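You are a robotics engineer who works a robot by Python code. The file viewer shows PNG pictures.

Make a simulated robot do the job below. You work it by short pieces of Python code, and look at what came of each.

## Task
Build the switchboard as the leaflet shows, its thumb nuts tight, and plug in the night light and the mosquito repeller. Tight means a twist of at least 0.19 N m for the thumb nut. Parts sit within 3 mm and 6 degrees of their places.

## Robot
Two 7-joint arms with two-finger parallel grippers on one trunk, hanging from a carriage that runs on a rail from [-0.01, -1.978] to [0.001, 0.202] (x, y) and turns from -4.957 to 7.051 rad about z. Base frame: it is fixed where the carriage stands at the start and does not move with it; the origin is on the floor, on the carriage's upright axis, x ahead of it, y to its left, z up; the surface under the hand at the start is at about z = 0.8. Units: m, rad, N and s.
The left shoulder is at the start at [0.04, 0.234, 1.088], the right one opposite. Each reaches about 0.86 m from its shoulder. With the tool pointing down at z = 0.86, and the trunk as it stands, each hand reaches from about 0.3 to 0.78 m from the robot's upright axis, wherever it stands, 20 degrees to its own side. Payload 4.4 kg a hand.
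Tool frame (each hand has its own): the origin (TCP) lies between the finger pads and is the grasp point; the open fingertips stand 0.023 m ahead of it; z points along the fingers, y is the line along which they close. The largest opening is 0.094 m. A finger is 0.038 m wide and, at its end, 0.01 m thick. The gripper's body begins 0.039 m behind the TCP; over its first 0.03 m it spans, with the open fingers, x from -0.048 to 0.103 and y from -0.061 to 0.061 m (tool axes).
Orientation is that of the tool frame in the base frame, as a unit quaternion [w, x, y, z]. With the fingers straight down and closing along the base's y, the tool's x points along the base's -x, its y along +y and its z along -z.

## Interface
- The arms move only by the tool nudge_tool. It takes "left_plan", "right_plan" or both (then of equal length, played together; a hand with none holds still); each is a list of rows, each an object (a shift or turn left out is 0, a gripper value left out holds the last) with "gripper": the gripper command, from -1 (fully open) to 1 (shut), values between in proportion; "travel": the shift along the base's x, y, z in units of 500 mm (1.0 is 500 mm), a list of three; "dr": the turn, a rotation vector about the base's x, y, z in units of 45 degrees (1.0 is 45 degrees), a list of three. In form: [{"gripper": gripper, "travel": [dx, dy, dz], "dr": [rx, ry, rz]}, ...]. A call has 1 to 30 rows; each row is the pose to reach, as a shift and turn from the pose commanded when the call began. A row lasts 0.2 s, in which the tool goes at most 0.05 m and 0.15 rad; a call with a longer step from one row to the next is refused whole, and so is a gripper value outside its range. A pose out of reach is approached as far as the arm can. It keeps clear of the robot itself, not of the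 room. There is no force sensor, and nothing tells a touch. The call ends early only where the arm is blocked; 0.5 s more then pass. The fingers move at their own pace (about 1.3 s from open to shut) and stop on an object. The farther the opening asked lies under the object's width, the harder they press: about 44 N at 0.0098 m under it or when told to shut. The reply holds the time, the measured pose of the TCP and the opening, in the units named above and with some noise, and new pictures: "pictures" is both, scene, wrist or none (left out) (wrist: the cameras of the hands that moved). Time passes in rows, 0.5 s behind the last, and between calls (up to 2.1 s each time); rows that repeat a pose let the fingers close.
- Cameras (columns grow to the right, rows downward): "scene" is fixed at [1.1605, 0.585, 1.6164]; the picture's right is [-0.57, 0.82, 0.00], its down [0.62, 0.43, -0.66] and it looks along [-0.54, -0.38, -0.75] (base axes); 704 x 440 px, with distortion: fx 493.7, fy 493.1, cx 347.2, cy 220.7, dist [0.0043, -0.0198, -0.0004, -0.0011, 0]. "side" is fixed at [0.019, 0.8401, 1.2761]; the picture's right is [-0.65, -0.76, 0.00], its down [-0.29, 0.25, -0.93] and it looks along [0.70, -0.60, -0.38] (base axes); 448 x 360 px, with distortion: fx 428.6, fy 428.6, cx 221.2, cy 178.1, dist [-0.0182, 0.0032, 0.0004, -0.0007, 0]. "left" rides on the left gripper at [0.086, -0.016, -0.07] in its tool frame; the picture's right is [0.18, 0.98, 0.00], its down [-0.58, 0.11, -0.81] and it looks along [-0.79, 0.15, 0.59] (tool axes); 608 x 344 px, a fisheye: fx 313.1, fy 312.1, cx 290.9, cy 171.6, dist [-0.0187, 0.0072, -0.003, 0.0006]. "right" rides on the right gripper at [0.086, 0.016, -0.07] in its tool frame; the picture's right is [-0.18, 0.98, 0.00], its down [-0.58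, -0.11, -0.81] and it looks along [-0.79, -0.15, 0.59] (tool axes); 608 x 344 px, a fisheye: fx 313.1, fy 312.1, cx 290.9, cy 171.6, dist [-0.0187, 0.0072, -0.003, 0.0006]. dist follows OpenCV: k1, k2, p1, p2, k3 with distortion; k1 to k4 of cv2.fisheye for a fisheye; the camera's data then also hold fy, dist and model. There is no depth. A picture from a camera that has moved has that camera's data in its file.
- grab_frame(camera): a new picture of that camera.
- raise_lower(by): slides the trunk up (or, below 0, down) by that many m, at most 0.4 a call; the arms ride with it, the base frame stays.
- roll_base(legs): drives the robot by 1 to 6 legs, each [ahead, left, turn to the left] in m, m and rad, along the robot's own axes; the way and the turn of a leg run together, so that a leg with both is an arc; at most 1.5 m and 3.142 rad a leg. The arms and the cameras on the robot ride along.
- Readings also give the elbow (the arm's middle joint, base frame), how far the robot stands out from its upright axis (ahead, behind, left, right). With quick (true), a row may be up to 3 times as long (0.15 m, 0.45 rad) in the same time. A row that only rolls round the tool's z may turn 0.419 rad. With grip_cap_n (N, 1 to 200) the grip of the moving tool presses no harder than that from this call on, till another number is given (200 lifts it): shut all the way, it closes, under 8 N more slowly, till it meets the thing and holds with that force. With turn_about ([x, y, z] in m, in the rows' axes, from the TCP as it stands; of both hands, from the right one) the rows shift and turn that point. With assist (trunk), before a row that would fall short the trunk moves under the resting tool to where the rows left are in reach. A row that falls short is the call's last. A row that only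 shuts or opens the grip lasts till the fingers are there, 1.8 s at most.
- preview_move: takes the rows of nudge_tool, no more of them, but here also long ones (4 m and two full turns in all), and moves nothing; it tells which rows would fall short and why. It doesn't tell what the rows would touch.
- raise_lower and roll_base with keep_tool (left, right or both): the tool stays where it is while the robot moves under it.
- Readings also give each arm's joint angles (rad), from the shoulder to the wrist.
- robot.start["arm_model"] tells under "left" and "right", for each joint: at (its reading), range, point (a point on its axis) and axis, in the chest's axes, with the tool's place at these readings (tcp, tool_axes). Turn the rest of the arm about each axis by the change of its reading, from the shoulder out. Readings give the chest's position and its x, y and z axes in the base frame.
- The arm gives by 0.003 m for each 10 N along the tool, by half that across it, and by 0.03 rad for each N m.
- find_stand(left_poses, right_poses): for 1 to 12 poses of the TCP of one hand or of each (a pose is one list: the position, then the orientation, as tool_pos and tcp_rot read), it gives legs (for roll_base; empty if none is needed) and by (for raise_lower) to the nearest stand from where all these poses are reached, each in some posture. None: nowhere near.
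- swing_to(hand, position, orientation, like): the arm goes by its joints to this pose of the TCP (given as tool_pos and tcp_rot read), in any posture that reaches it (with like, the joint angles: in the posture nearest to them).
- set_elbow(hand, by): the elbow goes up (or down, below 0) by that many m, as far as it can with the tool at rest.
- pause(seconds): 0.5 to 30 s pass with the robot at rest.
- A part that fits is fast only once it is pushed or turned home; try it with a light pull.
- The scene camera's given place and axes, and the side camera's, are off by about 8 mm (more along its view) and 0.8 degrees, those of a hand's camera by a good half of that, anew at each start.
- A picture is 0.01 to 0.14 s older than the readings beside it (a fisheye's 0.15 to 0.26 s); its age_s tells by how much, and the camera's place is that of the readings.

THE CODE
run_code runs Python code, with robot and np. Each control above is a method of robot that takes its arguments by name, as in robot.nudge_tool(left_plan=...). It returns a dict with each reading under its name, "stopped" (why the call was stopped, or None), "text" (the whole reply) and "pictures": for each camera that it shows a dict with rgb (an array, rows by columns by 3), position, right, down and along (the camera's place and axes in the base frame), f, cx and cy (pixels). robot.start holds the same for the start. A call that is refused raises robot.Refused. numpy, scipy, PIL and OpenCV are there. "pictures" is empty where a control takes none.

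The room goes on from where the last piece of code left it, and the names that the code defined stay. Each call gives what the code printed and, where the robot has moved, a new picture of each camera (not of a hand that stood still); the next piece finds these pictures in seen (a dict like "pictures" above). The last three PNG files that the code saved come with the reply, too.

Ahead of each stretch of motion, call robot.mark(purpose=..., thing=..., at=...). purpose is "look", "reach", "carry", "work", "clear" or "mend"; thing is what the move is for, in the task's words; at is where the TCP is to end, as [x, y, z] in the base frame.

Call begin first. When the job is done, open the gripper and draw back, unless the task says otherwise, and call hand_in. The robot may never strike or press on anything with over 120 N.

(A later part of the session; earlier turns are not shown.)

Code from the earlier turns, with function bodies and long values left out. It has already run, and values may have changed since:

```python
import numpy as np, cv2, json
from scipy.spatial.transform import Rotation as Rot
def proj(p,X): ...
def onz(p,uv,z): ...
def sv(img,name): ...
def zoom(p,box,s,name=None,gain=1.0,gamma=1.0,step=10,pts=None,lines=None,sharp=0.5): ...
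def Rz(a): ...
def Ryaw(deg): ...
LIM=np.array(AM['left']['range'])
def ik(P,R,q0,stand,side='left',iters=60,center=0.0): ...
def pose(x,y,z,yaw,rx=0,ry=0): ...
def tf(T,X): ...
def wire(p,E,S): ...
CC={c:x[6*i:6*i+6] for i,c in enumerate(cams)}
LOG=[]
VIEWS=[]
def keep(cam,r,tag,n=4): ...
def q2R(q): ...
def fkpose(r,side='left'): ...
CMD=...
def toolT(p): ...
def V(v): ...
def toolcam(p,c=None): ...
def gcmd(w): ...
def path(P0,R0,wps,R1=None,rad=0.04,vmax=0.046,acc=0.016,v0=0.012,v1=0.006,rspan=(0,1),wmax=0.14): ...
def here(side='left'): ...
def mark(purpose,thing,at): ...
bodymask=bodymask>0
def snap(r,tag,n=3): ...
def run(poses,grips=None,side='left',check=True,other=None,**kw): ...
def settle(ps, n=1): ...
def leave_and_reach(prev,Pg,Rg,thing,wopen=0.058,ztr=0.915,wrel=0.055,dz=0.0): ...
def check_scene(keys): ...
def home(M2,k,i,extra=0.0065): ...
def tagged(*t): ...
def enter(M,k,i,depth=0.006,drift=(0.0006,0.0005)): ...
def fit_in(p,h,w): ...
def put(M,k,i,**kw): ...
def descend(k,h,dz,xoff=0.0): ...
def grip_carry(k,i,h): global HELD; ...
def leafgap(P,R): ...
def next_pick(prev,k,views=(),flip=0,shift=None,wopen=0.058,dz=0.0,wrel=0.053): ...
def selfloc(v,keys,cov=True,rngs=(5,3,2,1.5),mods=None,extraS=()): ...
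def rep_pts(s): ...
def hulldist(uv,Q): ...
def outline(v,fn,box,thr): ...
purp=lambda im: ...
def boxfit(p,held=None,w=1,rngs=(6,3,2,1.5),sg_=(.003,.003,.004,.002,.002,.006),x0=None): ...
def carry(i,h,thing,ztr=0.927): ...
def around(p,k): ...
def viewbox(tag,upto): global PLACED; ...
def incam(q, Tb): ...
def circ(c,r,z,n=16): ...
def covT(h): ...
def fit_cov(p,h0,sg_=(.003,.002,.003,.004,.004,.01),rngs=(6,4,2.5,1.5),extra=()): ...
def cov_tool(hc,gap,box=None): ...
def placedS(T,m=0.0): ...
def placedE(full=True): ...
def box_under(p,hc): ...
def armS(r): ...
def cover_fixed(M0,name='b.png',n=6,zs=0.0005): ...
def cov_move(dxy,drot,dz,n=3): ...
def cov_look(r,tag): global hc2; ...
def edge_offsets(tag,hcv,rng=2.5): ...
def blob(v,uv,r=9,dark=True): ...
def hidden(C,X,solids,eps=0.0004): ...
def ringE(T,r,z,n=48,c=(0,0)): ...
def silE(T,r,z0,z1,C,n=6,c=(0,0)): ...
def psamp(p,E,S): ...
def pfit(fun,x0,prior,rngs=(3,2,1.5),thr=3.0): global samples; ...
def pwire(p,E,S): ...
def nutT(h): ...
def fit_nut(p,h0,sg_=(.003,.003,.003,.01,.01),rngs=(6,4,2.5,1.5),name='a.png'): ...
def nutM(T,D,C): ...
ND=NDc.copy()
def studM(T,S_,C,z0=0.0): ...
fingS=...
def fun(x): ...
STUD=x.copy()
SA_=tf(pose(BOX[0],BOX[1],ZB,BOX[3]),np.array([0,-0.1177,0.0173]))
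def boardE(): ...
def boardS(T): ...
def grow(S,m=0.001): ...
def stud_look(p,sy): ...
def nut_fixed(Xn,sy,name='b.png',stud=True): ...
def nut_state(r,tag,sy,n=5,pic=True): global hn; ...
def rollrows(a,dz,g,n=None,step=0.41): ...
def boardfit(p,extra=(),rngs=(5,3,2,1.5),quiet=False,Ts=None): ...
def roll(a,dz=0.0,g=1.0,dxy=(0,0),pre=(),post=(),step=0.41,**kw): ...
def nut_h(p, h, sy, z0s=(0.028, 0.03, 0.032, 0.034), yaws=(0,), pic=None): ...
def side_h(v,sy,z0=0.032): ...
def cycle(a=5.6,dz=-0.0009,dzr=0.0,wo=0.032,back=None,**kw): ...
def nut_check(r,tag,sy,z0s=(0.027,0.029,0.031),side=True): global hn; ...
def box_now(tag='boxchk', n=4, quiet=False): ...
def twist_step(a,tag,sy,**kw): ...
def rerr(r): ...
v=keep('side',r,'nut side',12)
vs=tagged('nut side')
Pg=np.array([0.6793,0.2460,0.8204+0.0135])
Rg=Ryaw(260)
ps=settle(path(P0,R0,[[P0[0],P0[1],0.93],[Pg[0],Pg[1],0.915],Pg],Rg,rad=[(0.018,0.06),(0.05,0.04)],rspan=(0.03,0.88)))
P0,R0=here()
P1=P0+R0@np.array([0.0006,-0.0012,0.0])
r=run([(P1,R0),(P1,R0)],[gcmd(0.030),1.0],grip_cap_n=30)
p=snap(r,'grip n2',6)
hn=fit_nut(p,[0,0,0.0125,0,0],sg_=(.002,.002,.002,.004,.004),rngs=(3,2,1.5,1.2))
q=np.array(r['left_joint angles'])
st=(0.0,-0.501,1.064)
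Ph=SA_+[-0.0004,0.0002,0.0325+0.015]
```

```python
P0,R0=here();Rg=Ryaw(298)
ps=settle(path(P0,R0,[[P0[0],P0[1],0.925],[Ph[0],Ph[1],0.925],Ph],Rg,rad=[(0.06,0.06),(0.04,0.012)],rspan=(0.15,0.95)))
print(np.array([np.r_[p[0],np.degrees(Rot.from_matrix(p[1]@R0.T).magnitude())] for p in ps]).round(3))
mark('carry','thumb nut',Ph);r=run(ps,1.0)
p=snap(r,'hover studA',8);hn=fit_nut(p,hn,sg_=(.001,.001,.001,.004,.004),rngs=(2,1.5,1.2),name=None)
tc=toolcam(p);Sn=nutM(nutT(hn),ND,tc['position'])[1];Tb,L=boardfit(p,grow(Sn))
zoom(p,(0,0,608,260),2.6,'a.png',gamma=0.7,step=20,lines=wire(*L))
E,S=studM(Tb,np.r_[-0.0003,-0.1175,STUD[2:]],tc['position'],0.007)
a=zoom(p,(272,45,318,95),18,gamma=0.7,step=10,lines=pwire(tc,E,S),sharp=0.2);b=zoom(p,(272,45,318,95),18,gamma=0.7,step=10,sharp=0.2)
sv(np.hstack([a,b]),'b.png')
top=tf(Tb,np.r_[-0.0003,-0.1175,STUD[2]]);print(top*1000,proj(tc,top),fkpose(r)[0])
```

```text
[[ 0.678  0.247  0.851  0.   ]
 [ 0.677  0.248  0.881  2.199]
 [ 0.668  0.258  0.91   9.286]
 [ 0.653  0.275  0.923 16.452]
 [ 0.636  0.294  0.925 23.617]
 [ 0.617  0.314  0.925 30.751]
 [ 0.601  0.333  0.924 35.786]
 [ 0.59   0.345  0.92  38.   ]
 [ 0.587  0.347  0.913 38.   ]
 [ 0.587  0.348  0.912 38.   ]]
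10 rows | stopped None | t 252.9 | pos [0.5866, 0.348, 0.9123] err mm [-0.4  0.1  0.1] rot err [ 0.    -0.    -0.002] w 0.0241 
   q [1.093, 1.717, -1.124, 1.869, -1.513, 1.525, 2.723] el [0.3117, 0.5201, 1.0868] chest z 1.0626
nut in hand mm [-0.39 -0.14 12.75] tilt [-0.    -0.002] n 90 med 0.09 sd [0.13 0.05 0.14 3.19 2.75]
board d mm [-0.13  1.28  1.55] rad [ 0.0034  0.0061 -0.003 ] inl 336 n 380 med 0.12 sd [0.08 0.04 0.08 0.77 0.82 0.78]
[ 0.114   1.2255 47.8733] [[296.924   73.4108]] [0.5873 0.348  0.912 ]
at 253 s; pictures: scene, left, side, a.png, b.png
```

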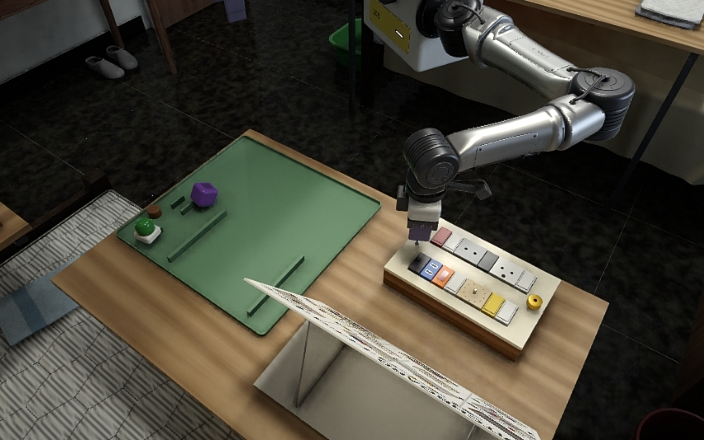

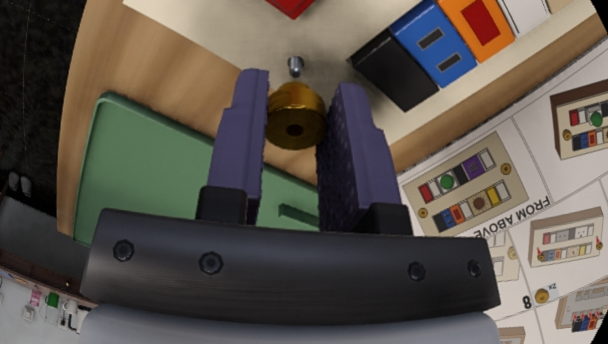

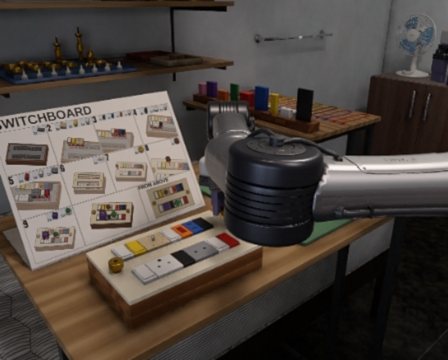

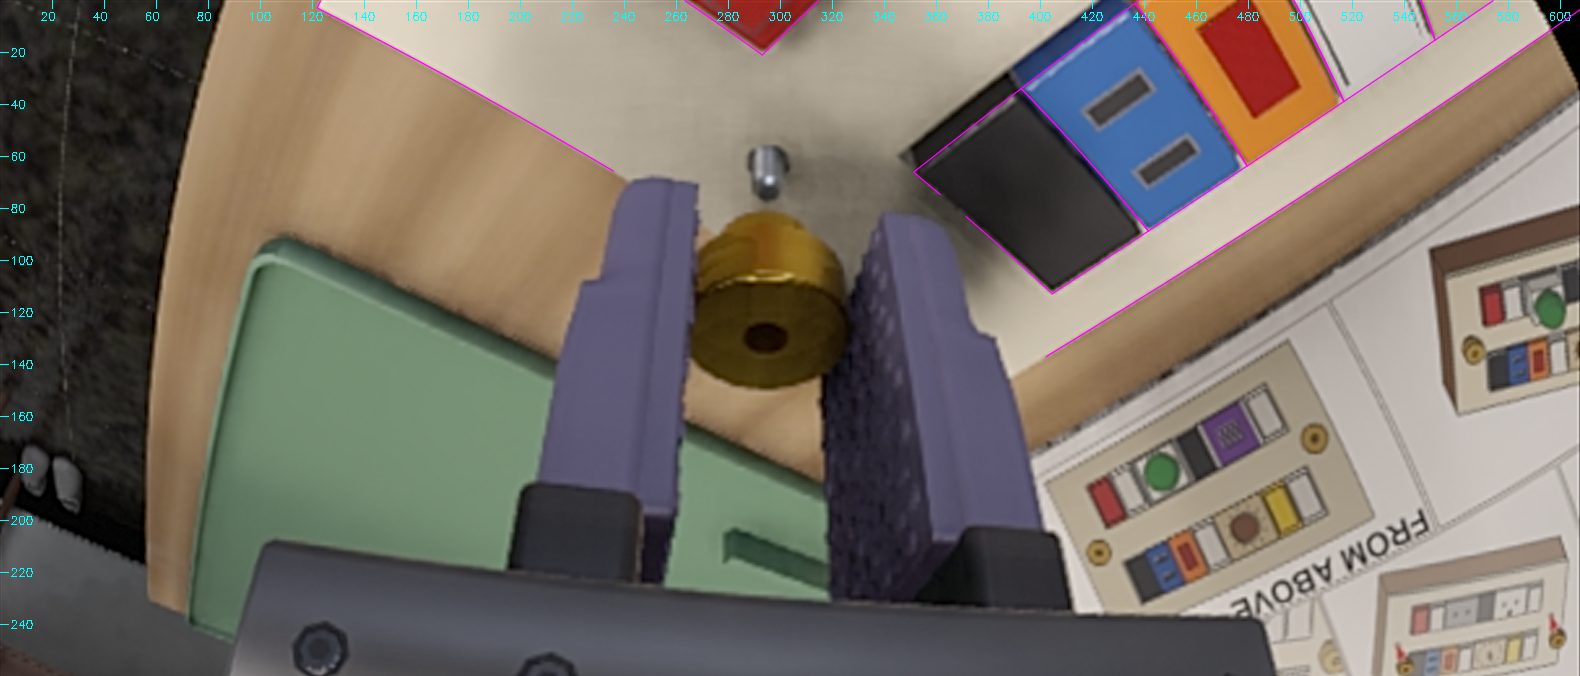

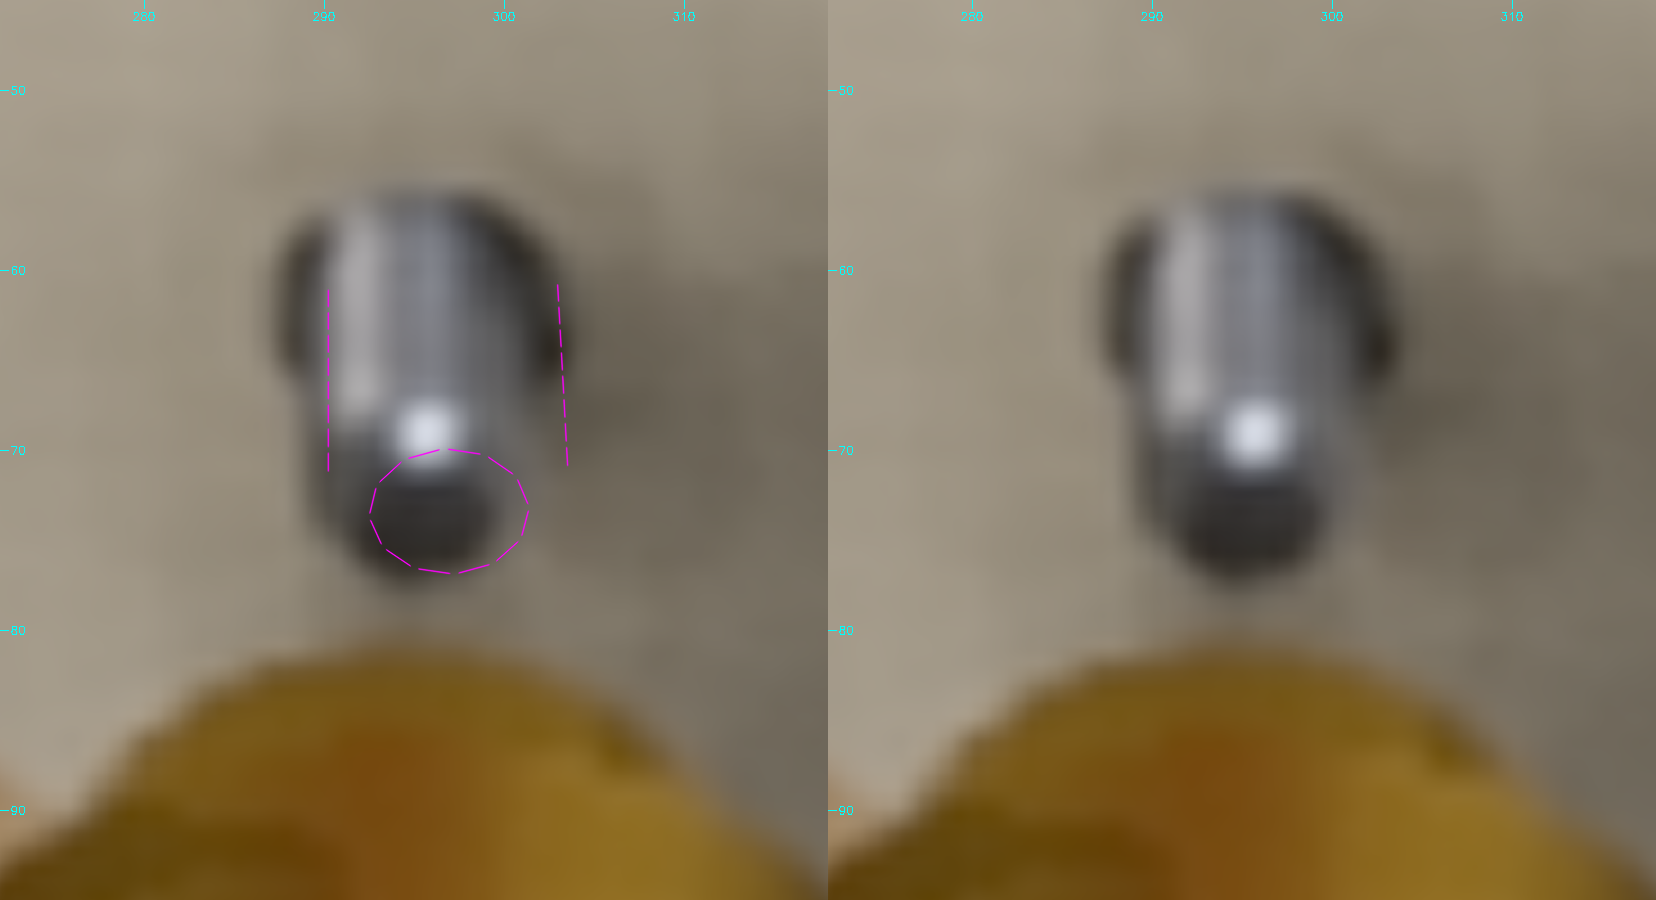

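```python
P0,R0=here();P1=P0+R0@np.array([0.0001,0.0006,0]);P1[2]=0.8903
ps=[(np.r_[P1[:2],P0[2]-d],R0) for d in (0.006,0.0115,0.0152,0.0185,P0[2]-P1[2],P0[2]-P1[2])]
mark('carry','thumb nut',P1);r=run(ps,1.0);print(fkpose(r)[0])
x=nut_check(r,'nut on A',-1,z0s=(0.031,0.033,0.035,0.038),side=False)
def stroke(a,dz,slow=0.12,post=1,**kw):
    P0,R0=here();n=int(np.ceil((a-slow)/0.41)) if a>slow else 0;A=[(a-slow)*(i+1)/n for i in range(n)]+[a-slow+slow*(i+1)/6 for i in range(6)]+[a]*post
    rows=[{'gripper':1.0,'travel':[0,0,float(dz*t/a/0.5)],'dr':[0,0,float(-t/(np.pi/4))]} for t in A]
    t=robot.preview_move(left_plan=rows)['text']
    if not t.startswith('every row is in reach'): raise RuntimeError(t)
    mark('work','thumb nut',P0+[0,0,dz]);r=robot.nudge_tool(left_plan=rows,pictures='none',**kw);LOG.append(r);CMD['left']=[P0+[0,0,dz],Rz(-a)@R0,1.0]
    print(len(rows),'rows',r['stopped'],r['clock'],'err',rerr(r),'read',Rot.from_matrix(q2R(r['left_tcp_rot'])@here()[1].T).as_rotvec().round(4),'fk',fkpose(r)[0].round(4),r['left_joint angles'],r['left_width'],r["left joints allow a turn about the tool's z of"]);return r
if fkpose(r)[0][2]<0.8942 and x[2]<0.0348:
    r=stroke(5.55,-0.0003)
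```

```text
6 rows | stopped None | t 254.2 | pos [0.5874, 0.3476, 0.8935] err mm [-0.1 -0.6  3.2] rot err [-0.002  0.001 -0.005] w 0.0241 
   q [1.065, 1.716, -1.154, 1.868, -1.525, 1.47, 2.721] el [0.3127, 0.5225, 1.0881] chest z 1.0627
[0.5872 0.3488 0.8929]
nut in hand mm [-0.1  -0.22 12.47] tilt [-0.    -0.001] n 93 med 0.11 sd [0.17 0.06 0.17 3.53 3.07]
nut on A nut top 32.12 gap 5.12 shift [-0.63 -0.  ] rot [0.0047 0.0006 0.0036] inl 325 / 410
21 rows None 258.6 err [-0.0027  0.0021 -0.0015] read [-0.0032  0.0046 -0.0008] fk [0.5874 0.349  0.8926] [0.895, 1.73, -1.012, 1.866, -1.504, 1.436, -2.831] 0.0241 [0.175, -5.76]
at 259 s; pictures: scene, left, side, a.png
```

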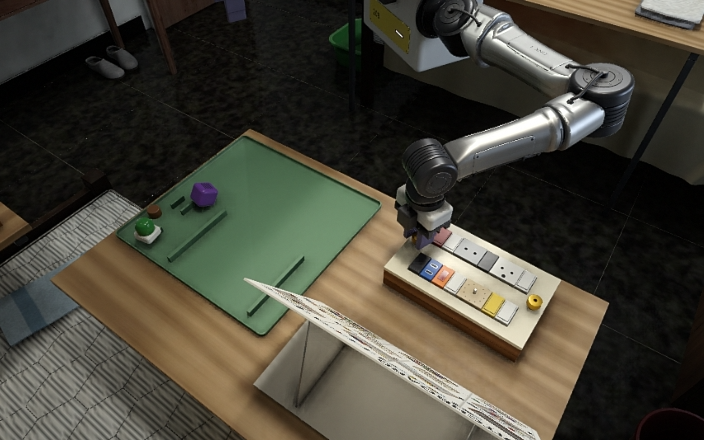

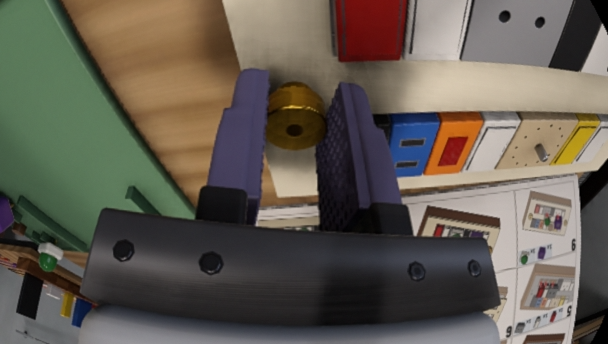

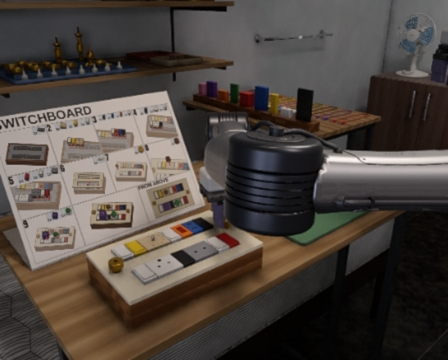

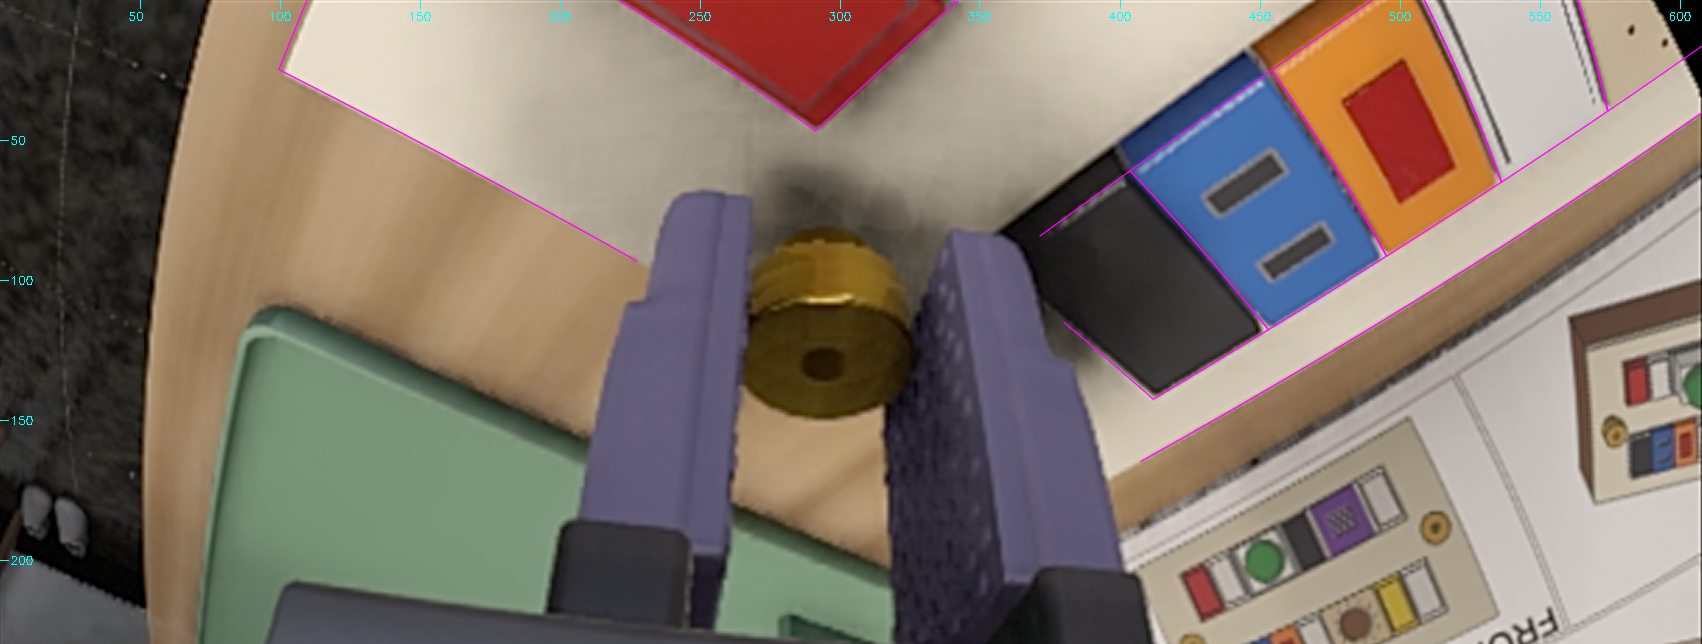

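```python
mark('work','thumb nut',here()[0]+[0,0,0.0016]);r=roll(5.6,0.0016,g=gcmd(0.032),pre=[gcmd(0.032)],post=[1.0])
x=nut_check(r,'regrip A1',-1,z0s=(0.029,0.031,0.033),side=False)
zs=[x[2]]
for k in(2,3):
    r=cycle(dz=-0.0009);x=nut_check(r,'regrip A%d'%k,-1,z0s=(zs[-1]-0.0009,zs[-1]),side=False);zs.append(x[2])
    if zs[-2]-zs[-1]<0.0005: break
box_now()
```

```text
16 rows | stopped None | t 264.0 | cmd [0.5875 0.3482 0.8916] read [0.5862, 0.3467, 0.8927] fk [0.5865 0.348  0.8932] rot err [-0.002  0.001  0.001] fk [-0.0044  0.0019  0.0014] w 0.0238 
   q [0.885, 1.73, -1.011, 1.864, -1.504, 1.426, 2.77] el [0.3132, 0.5209, 1.0975] allow [5.76, -0.175]
nut in hand mm [ 0.1  -0.19 12.14] tilt [-0.001 -0.001] n 93 med 0.11 sd [0.16 0.06 0.17 3.53 3.09]
regrip A1 nut top 31.0 gap 4.0 shift [-0.5  -0.13] rot [0.003  0.002  0.0069] inl 337 / 418
30 rows | stopped None | t 271.3 | cmd [0.5875 0.3482 0.8907] read [0.5874, 0.3471, 0.8908] fk [0.5872 0.3463 0.8915] rot err fk [0.0006 0.001  0.0033] w 0.0238 
   q [0.798, 1.738, -0.934, 1.866, -1.496, 1.415, 2.775] el [0.3135, 0.5226, 1.1013] allow [5.76, -0.175]
nut in hand mm [ 0.21 -0.31 11.7 ] tilt [-0.002 -0.003] n 94 med 0.1 sd [0.16 0.06 0.16 3.47 3.14]
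regrip A2 nut top 30.4 gap 3.4 shift [-0.62  0.03] rot [0.0053 0.0001 0.0091] inl 316 / 419
30 rows | stopped None | t 278.7 | cmd [0.5875 0.3482 0.8898] read [0.587, 0.3472, 0.8892] fk [0.588  0.3475 0.8909] rot err fk [-0.0012 -0.0025 -0.0021] w 0.0241 
   q [0.784, 1.742, -0.918, 1.868, -1.492, 1.412, 2.77] el [0.3163, 0.5236, 1.0995] allow [5.76, -0.175]
nut in hand mm [ 0.39 -0.29 11.3 ] tilt [-0.002 -0.001] n 93 med 0.12 sd [0.16 0.06 0.17 3.45 2.99]
regrip A3 nut top 29.66 gap 2.66 shift [-0.66  0.11] rot [0.0065 0.0008 0.0056] inl 317 / 421
box shift mm [-0.85  0.1 ] yaw 0.0027 n 270 med 0.1
at 279 s; pictures: scene, left, side, a.png
```

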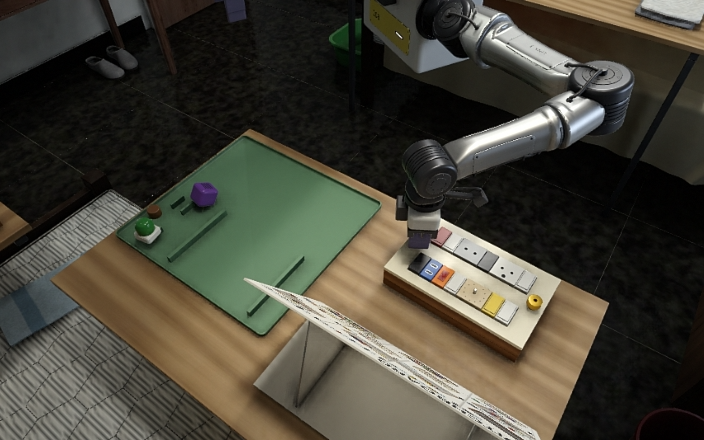

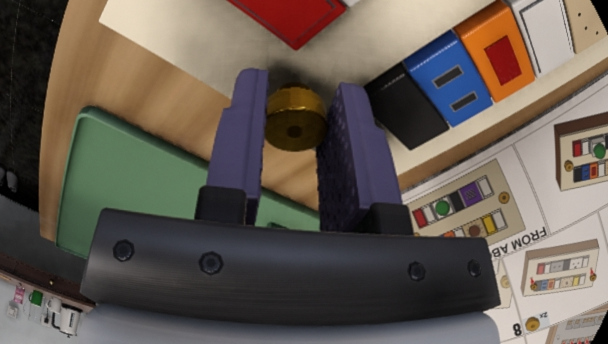

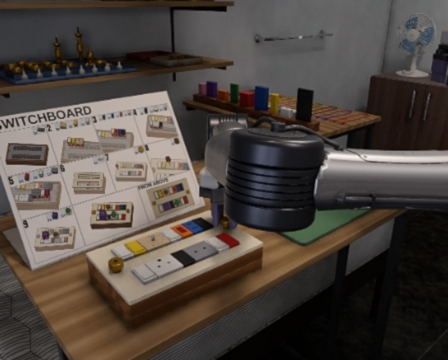

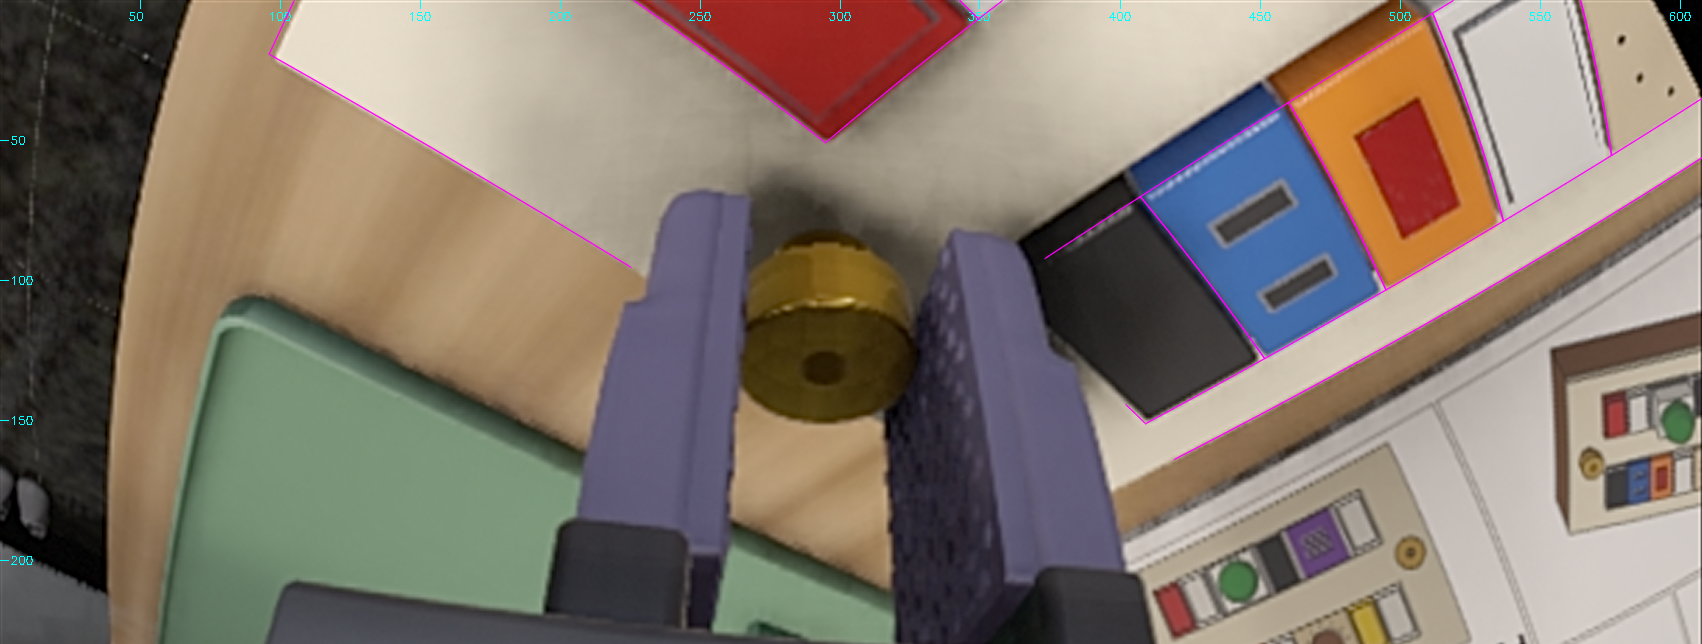

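```python
r=cycle(dz=-0.0008,dzr=0.0008);x=nut_check(r,'regrip A4',-1,z0s=(zs[-1]-0.0009,zs[-1]),side=False);zs.append(x[2]);box_now()
r=stroke(5.15,-0.0006,grip_cap_n=28);b=box_now()
```

```text
30 rows | stopped None | t 286.4 | cmd [0.5875 0.3482 0.8898] read [0.5882, 0.348, 0.8896] fk [0.5881 0.3478 0.8909] rot err fk [-0.0002 -0.0026  0.0013] w 0.0238 
   q [0.771, 1.744, -0.909, 1.868, -1.491, 1.408, 2.773] el [0.3134, 0.5198, 1.1016] allow [5.76, -0.175]
nut in hand mm [ 0.5  -0.25 12.88] tilt [-0.003 -0.001] n 91 med 0.13 sd [0.15 0.06 0.16 3.47 3.01]
regrip A4 nut top 28.69 gap 1.69 shift [-0.58  0.08] rot [0.0071 0.0014 0.0086] inl 314 / 421
box shift mm [-0.85  0.1 ] yaw 0.0026 n 270 med 0.09
20 rows None 290.5 err [0.0004 0.0002 0.0056] read [-0.0001  0.002   0.0069] fk [0.5878 0.3457 0.8908] [0.803, 1.737, -0.935, 1.864, -1.496, 1.419, -2.374] 0.0239 [0.524, -5.236]
box shift mm [-0.85  0.11] yaw 0.0026 n 271 med 0.1
at 291 s; pictures: scene, left, side, a.png
```

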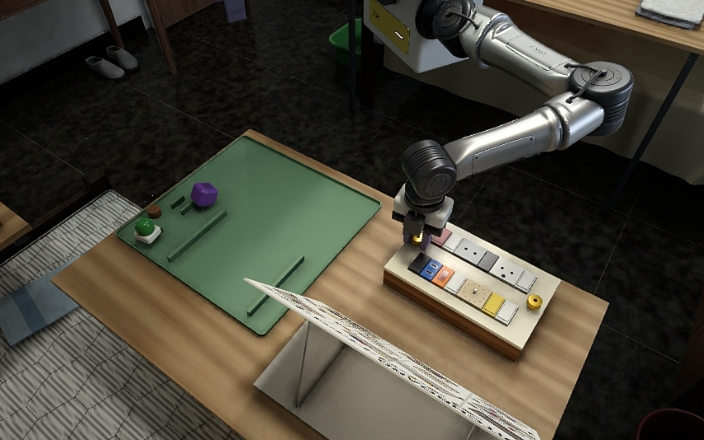

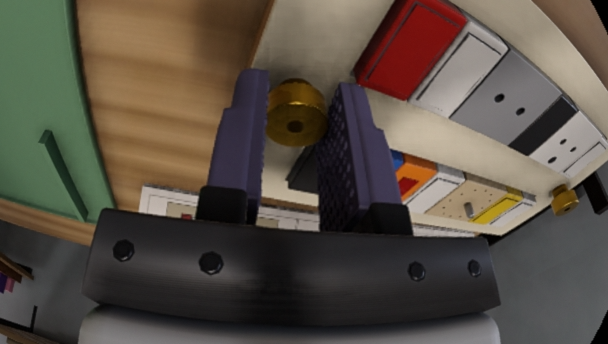

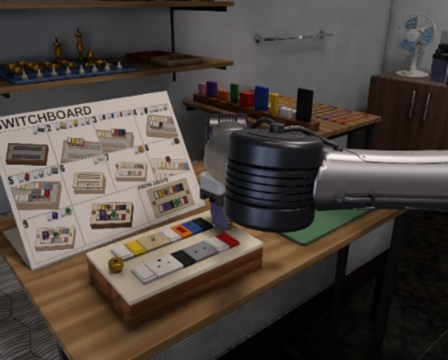

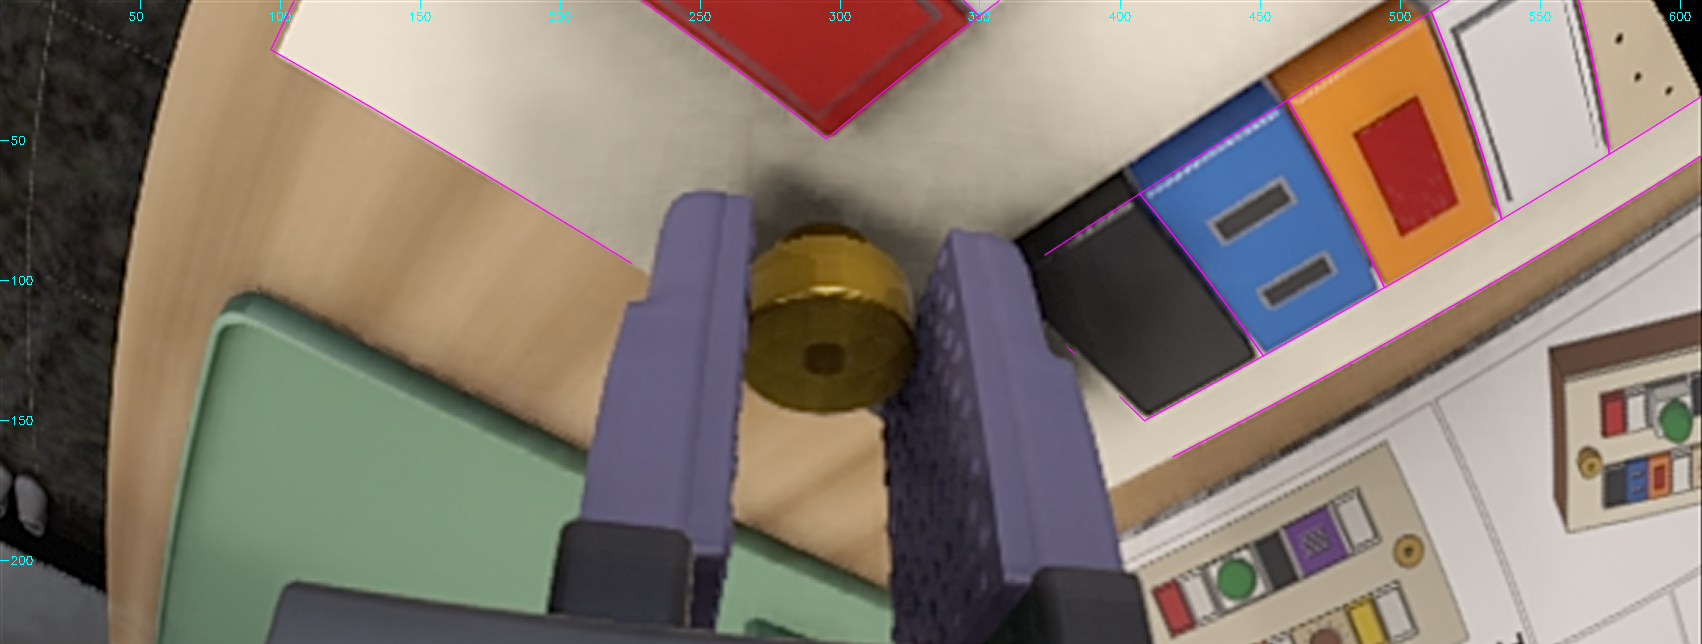

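```python
r=stroke(0.47,0.0,grip_cap_n=200);b=box_now()
r=robot.pause(seconds=0.5);LOG.append(r);print('held',rerr(r),r['left_joint angles'],r['left_width'])
x=nut_check(r,'tight A1',-1,z0s=(0.027,0.028),side=False)
```

```text
8 rows None 292.2 err [-0.0032 -0.0035  0.0101] read [-0.0007 -0.0039  0.013 ] fk [0.587  0.3452 0.8906] [0.86, 1.733, -0.983, 1.869, -1.503, 1.424, -2.836] 0.0231 [0.0, -5.76]
box shift mm [-0.82  0.12] yaw 0.0027 n 270 med 0.1
held [-0.0027 -0.0027  0.005 ] [0.859, 1.733, -0.983, 1.869, -1.503, 1.424, -2.841] 0.0231
nut in hand mm [-0.07 -0.06 13.56] tilt [-0.002 -0.   ] n 94 med 0.14 sd [0.16 0.06 0.18 3.35 2.61]
tight A1 nut top 27.53 gap 0.53 shift [-0.24 -0.6 ] rot [0.0025 0.0042 0.0091] inl 478 / 651
at 293 s; pictures: scene, left, side, a.png
```

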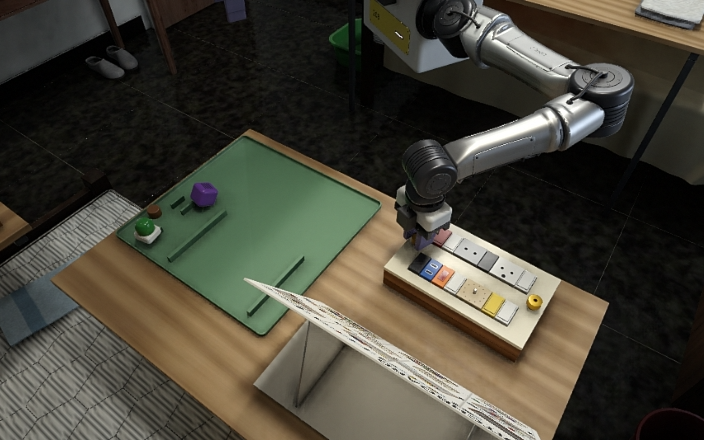

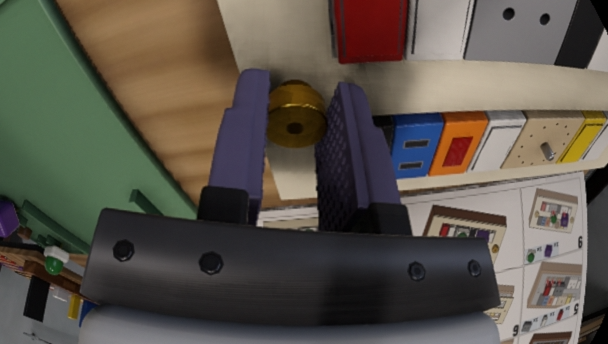

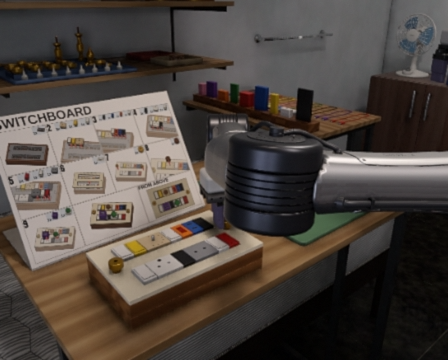

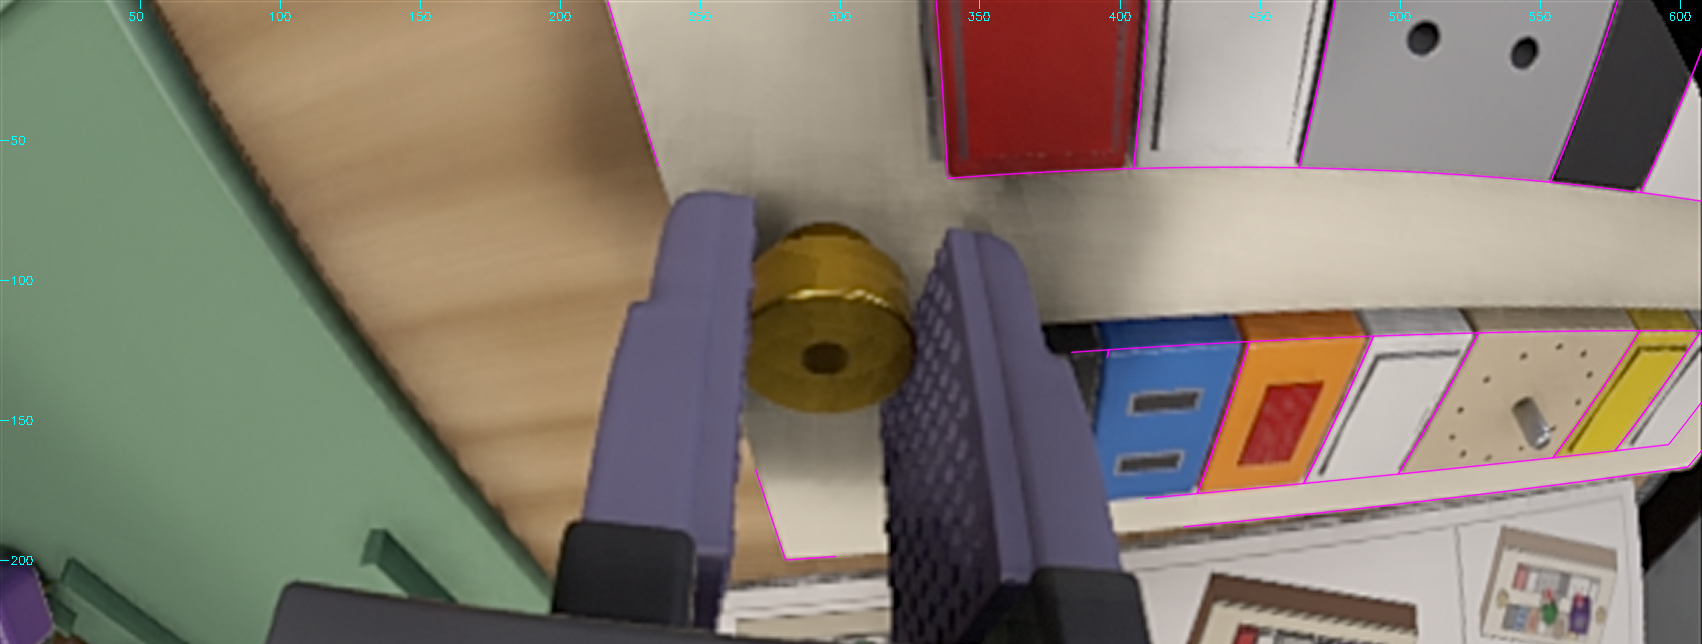

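```python
sc=keep('scene',LOG[-1],'scene plugs',16);sd=keep('side',LOG[-1],'side plugs',16);rt=keep('right',LOG[-1],'right plugs',10)
zoom(sc,(115,165,235,260),13,'a.png',gamma=0.75,step=10)
zoom(rt,(0,0,608,344),2.5,'b.png',gamma=0.75,step=50)
zoom(sd,(260,130,345,185),16,'c.png',gamma=0.75,step=10)
print(LIM.round(2),CC, LOG[-1]['text'])
```

```text
[[-1.15  2.97]
 [-0.4   2.57]
 [-2.57  2.57]
 [ 0.03  2.51]
 [-2.86  2.86]
 [-2.01  2.01]
 [-3.    3.  ]] {'scene': array([ 0.0041,  0.0027,  0.0129, -0.003 , -0.0085, -0.0028]), 'side': array([-0.0007, -0.0038,  0.0059, -0.0095, -0.0039, -0.005 ]), 'left': array([-0.0015, -0.0006,  0.0049, -0.011 , -0.0005, -0.0005]), 'right': array([ 0.0027,  0.0004, -0.0008, -0.0029, -0.0089, -0.0016])} clock: 292.7
left_tool_pos: [0.5861, 0.3474, 0.8904]
left_tcp_rot: [0.001, 0.181, 0.984, -0.001]
left_width: 0.0231
left_joint angles: [0.859, 1.733, -0.983, 1.869, -1.503, 1.424, -2.841]
left_elbow: [0.3158, 0.522, 1.0958]
right_tool_pos: [0.4376, -0.2344, 1.1257]
right_tcp_rot: [0.0, 0.248, 0.969, 0.001]
right_width: 0.0939
right_joint angles: [1.857, 0.215, -1.312, 1.466, -1.311, 1.908, -1.808]
right_elbow: [0.2105, -0.439, 1.1733]
trunk travel left (down, up): [-0.2, 0.57]
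robot x, y, heading: [-0.0027, 0.0029, -0.501]
stands out: [0.544, 0.094, 0.672, 0.358]
chest position: [-0.0005, -0.0016, 1.0606]
chest axes: [[0.8772, -0.4801, 0.0], [0.4801, 0.8772, -0.0001], [0.0, 0.0001, 1.0]]
at 293 s; pictures: a.png, b.png, c.png
```

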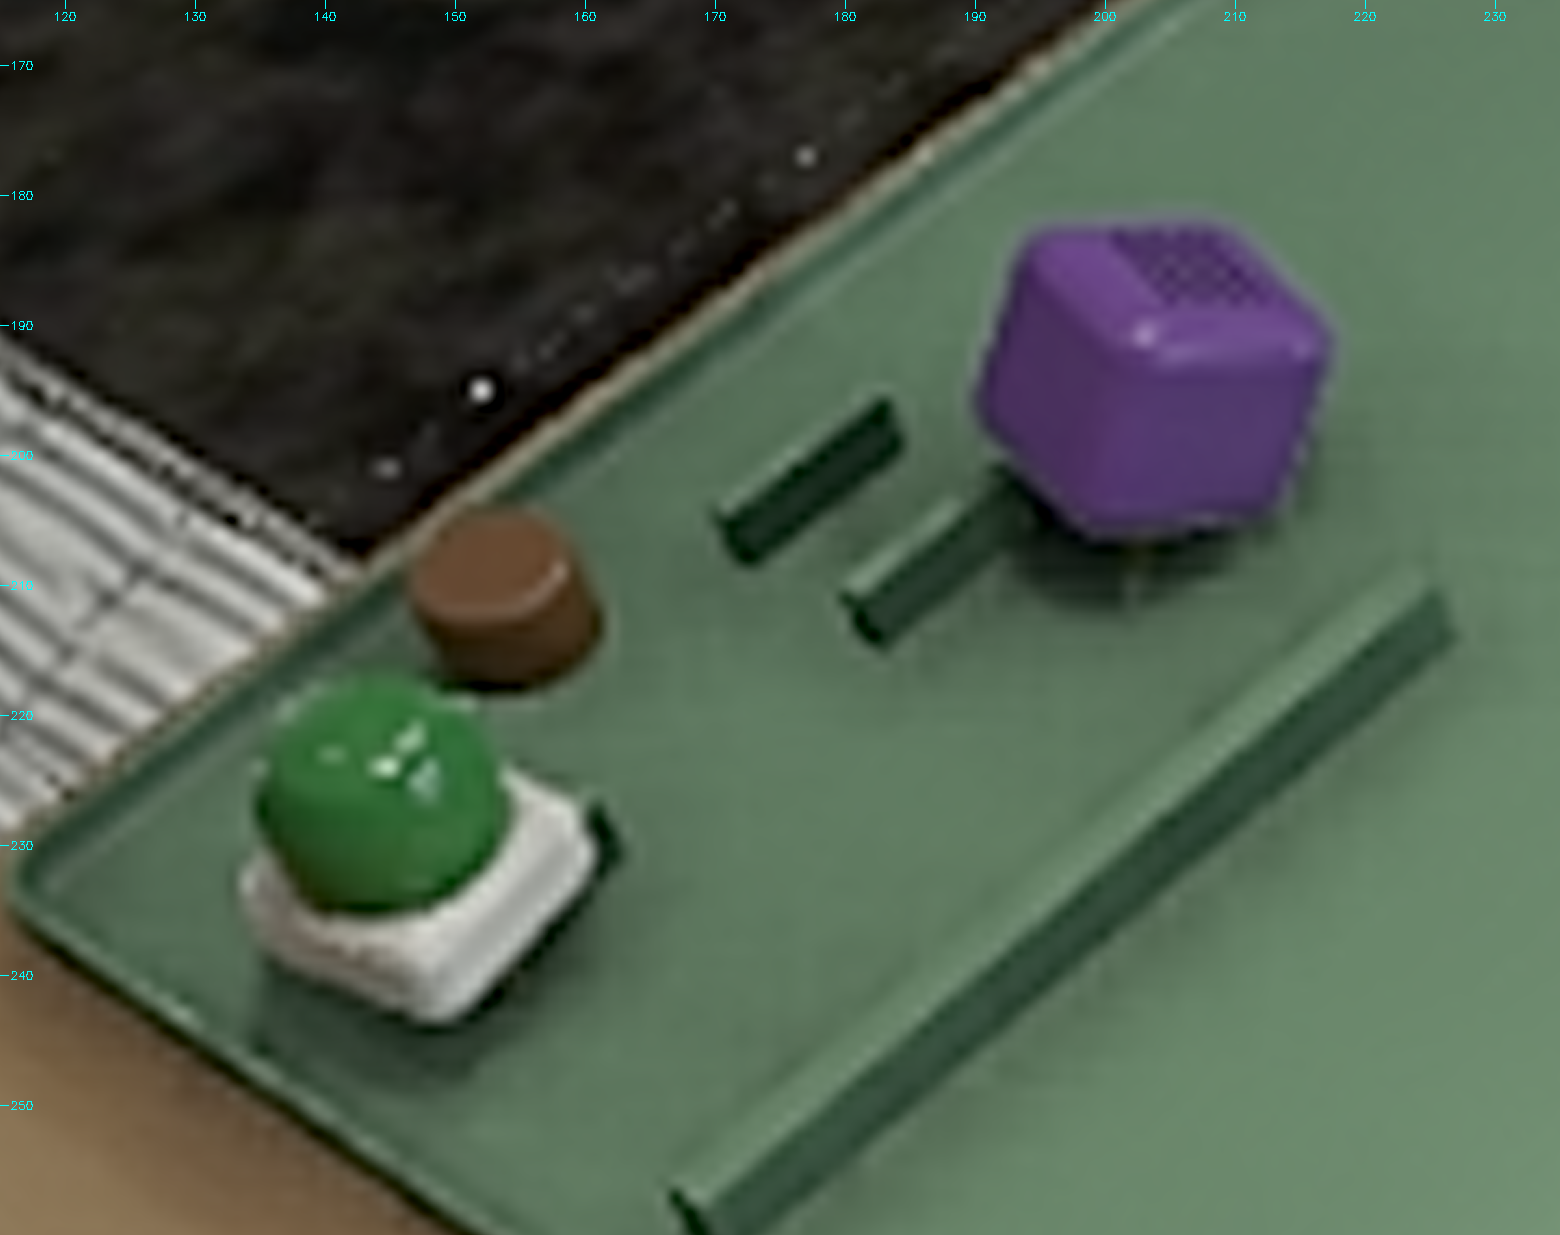

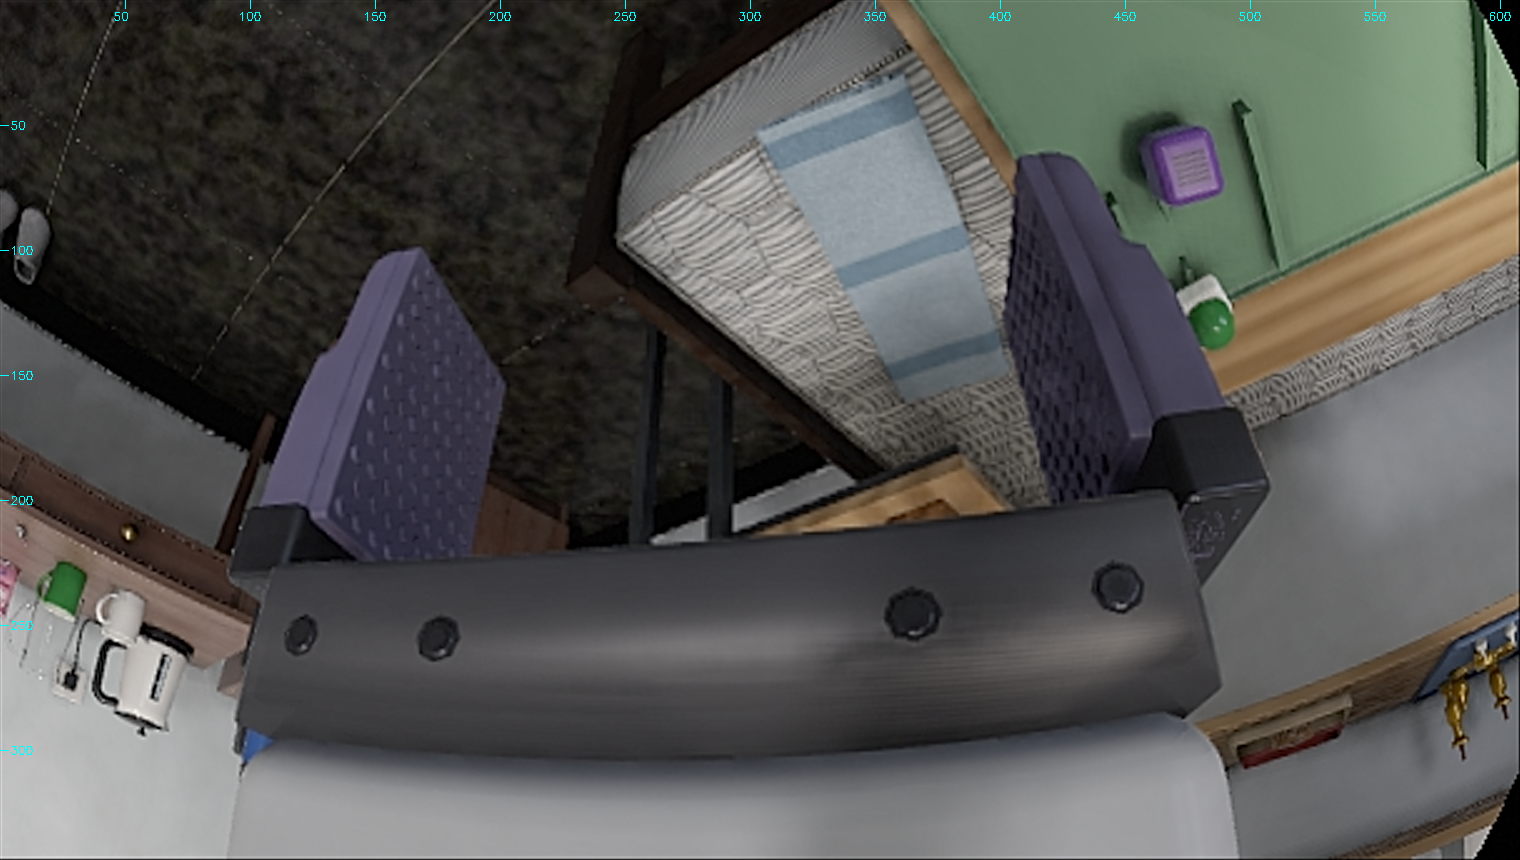

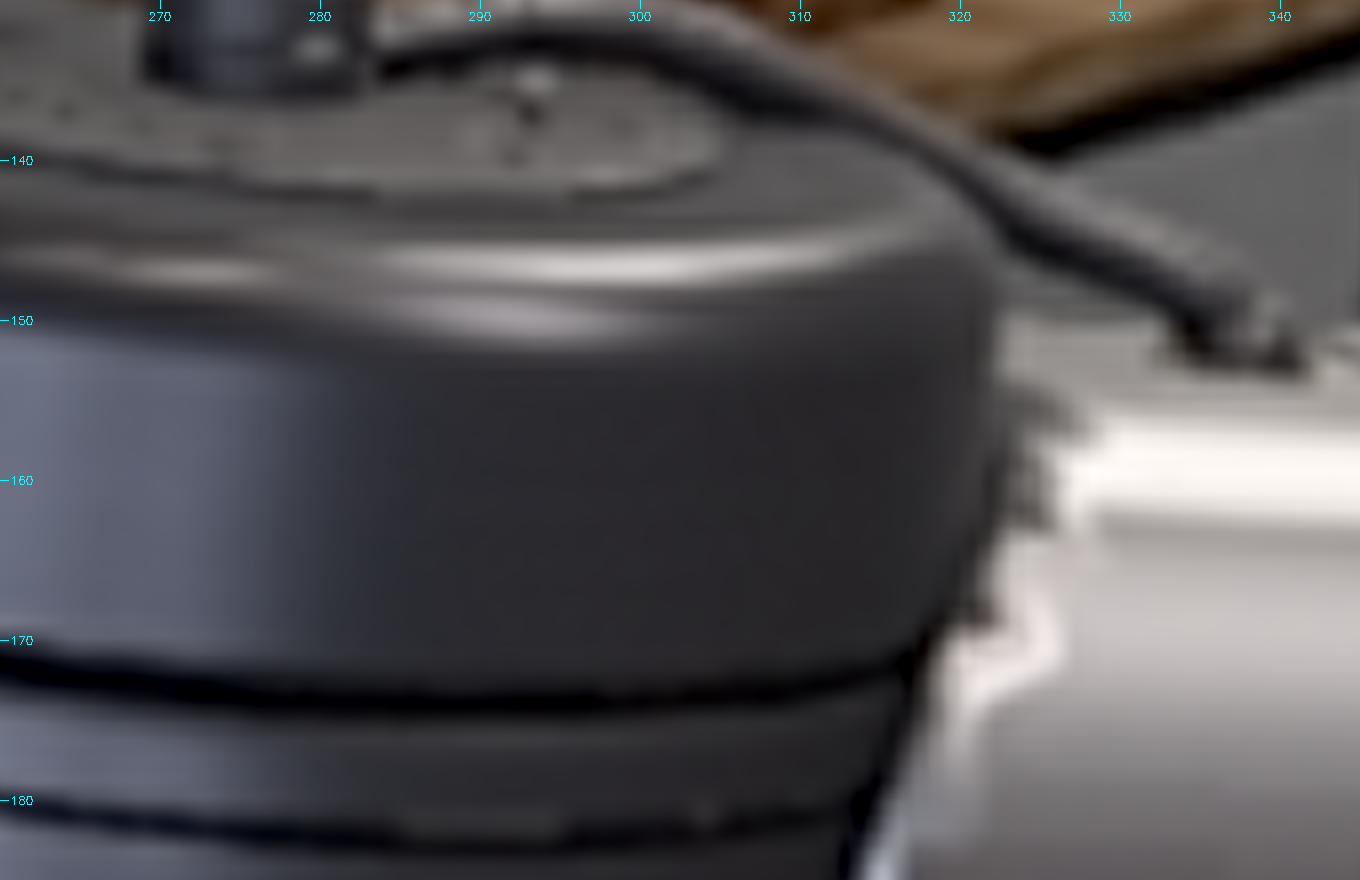

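```python
KN=np.array([0.797,-0.166,0.812]);NLc=np.array([0.862,-0.125,0.835]);RPc=np.array([0.716,-0.108,0.83])
def gallery(N,rad,maxd=0.7,n=10,name='a.png',cols=5,px=330):
    c=[]
    for i,v in enumerate(VIEWS):
        if v['cam'] not in('left','right'): continue
        if 'T' not in v: v['T']=toolT(v);v['d']=np.zeros(6)
        C=V(v);uv=proj(C,N)[0];d=np.linalg.norm(N-C['position'])
        if 12<uv[0]<596 and 8<uv[1]<330 and d<maxd and (N-C['position'])@C['along']>0 and not (v['cam']=='left' and (bodymask[int(uv[1]),int(uv[0])] or hidden(C['position'],N[None],fingS(v['T'],v.get('w',0.094)))[0])):
            if not any(np.linalg.norm(C['position']-t[3])<0.01 for t in c): c.append((d,i,uv,C['position']))
    c.sort(key=lambda t:t[0]);ims=[]
    for d,i,uv,_ in c[:n]:
        h=int(rad/d*313)+2;u,w=uv.round().astype(int);im=zoom(VIEWS[i],(u-h,w-h,u+h,w+h),px/(2*h),gamma=0.65,step=10 if h<40 else 20);im=cv2.resize(im,(px,px));cv2.putText(im,'%d %s %.2f'%(i,VIEWS[i]['tag'],d),(30,px-8),0,0.5,(255,255,0),1);ims.append(im)
    while len(ims)%cols: ims.append(np.zeros((px,px,3),np.uint8))
    sv(np.vstack([np.hstack(ims[j:j+cols]) for j in range(0,len(ims),cols)]),name)
gallery(KN,0.035,name='a.png');gallery(NLc,0.05,name='b.png',n=15);gallery(RPc,0.05,name='c.png',n=15)
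```

```text
at 293 s; pictures: a.png, b.png, c.png
```

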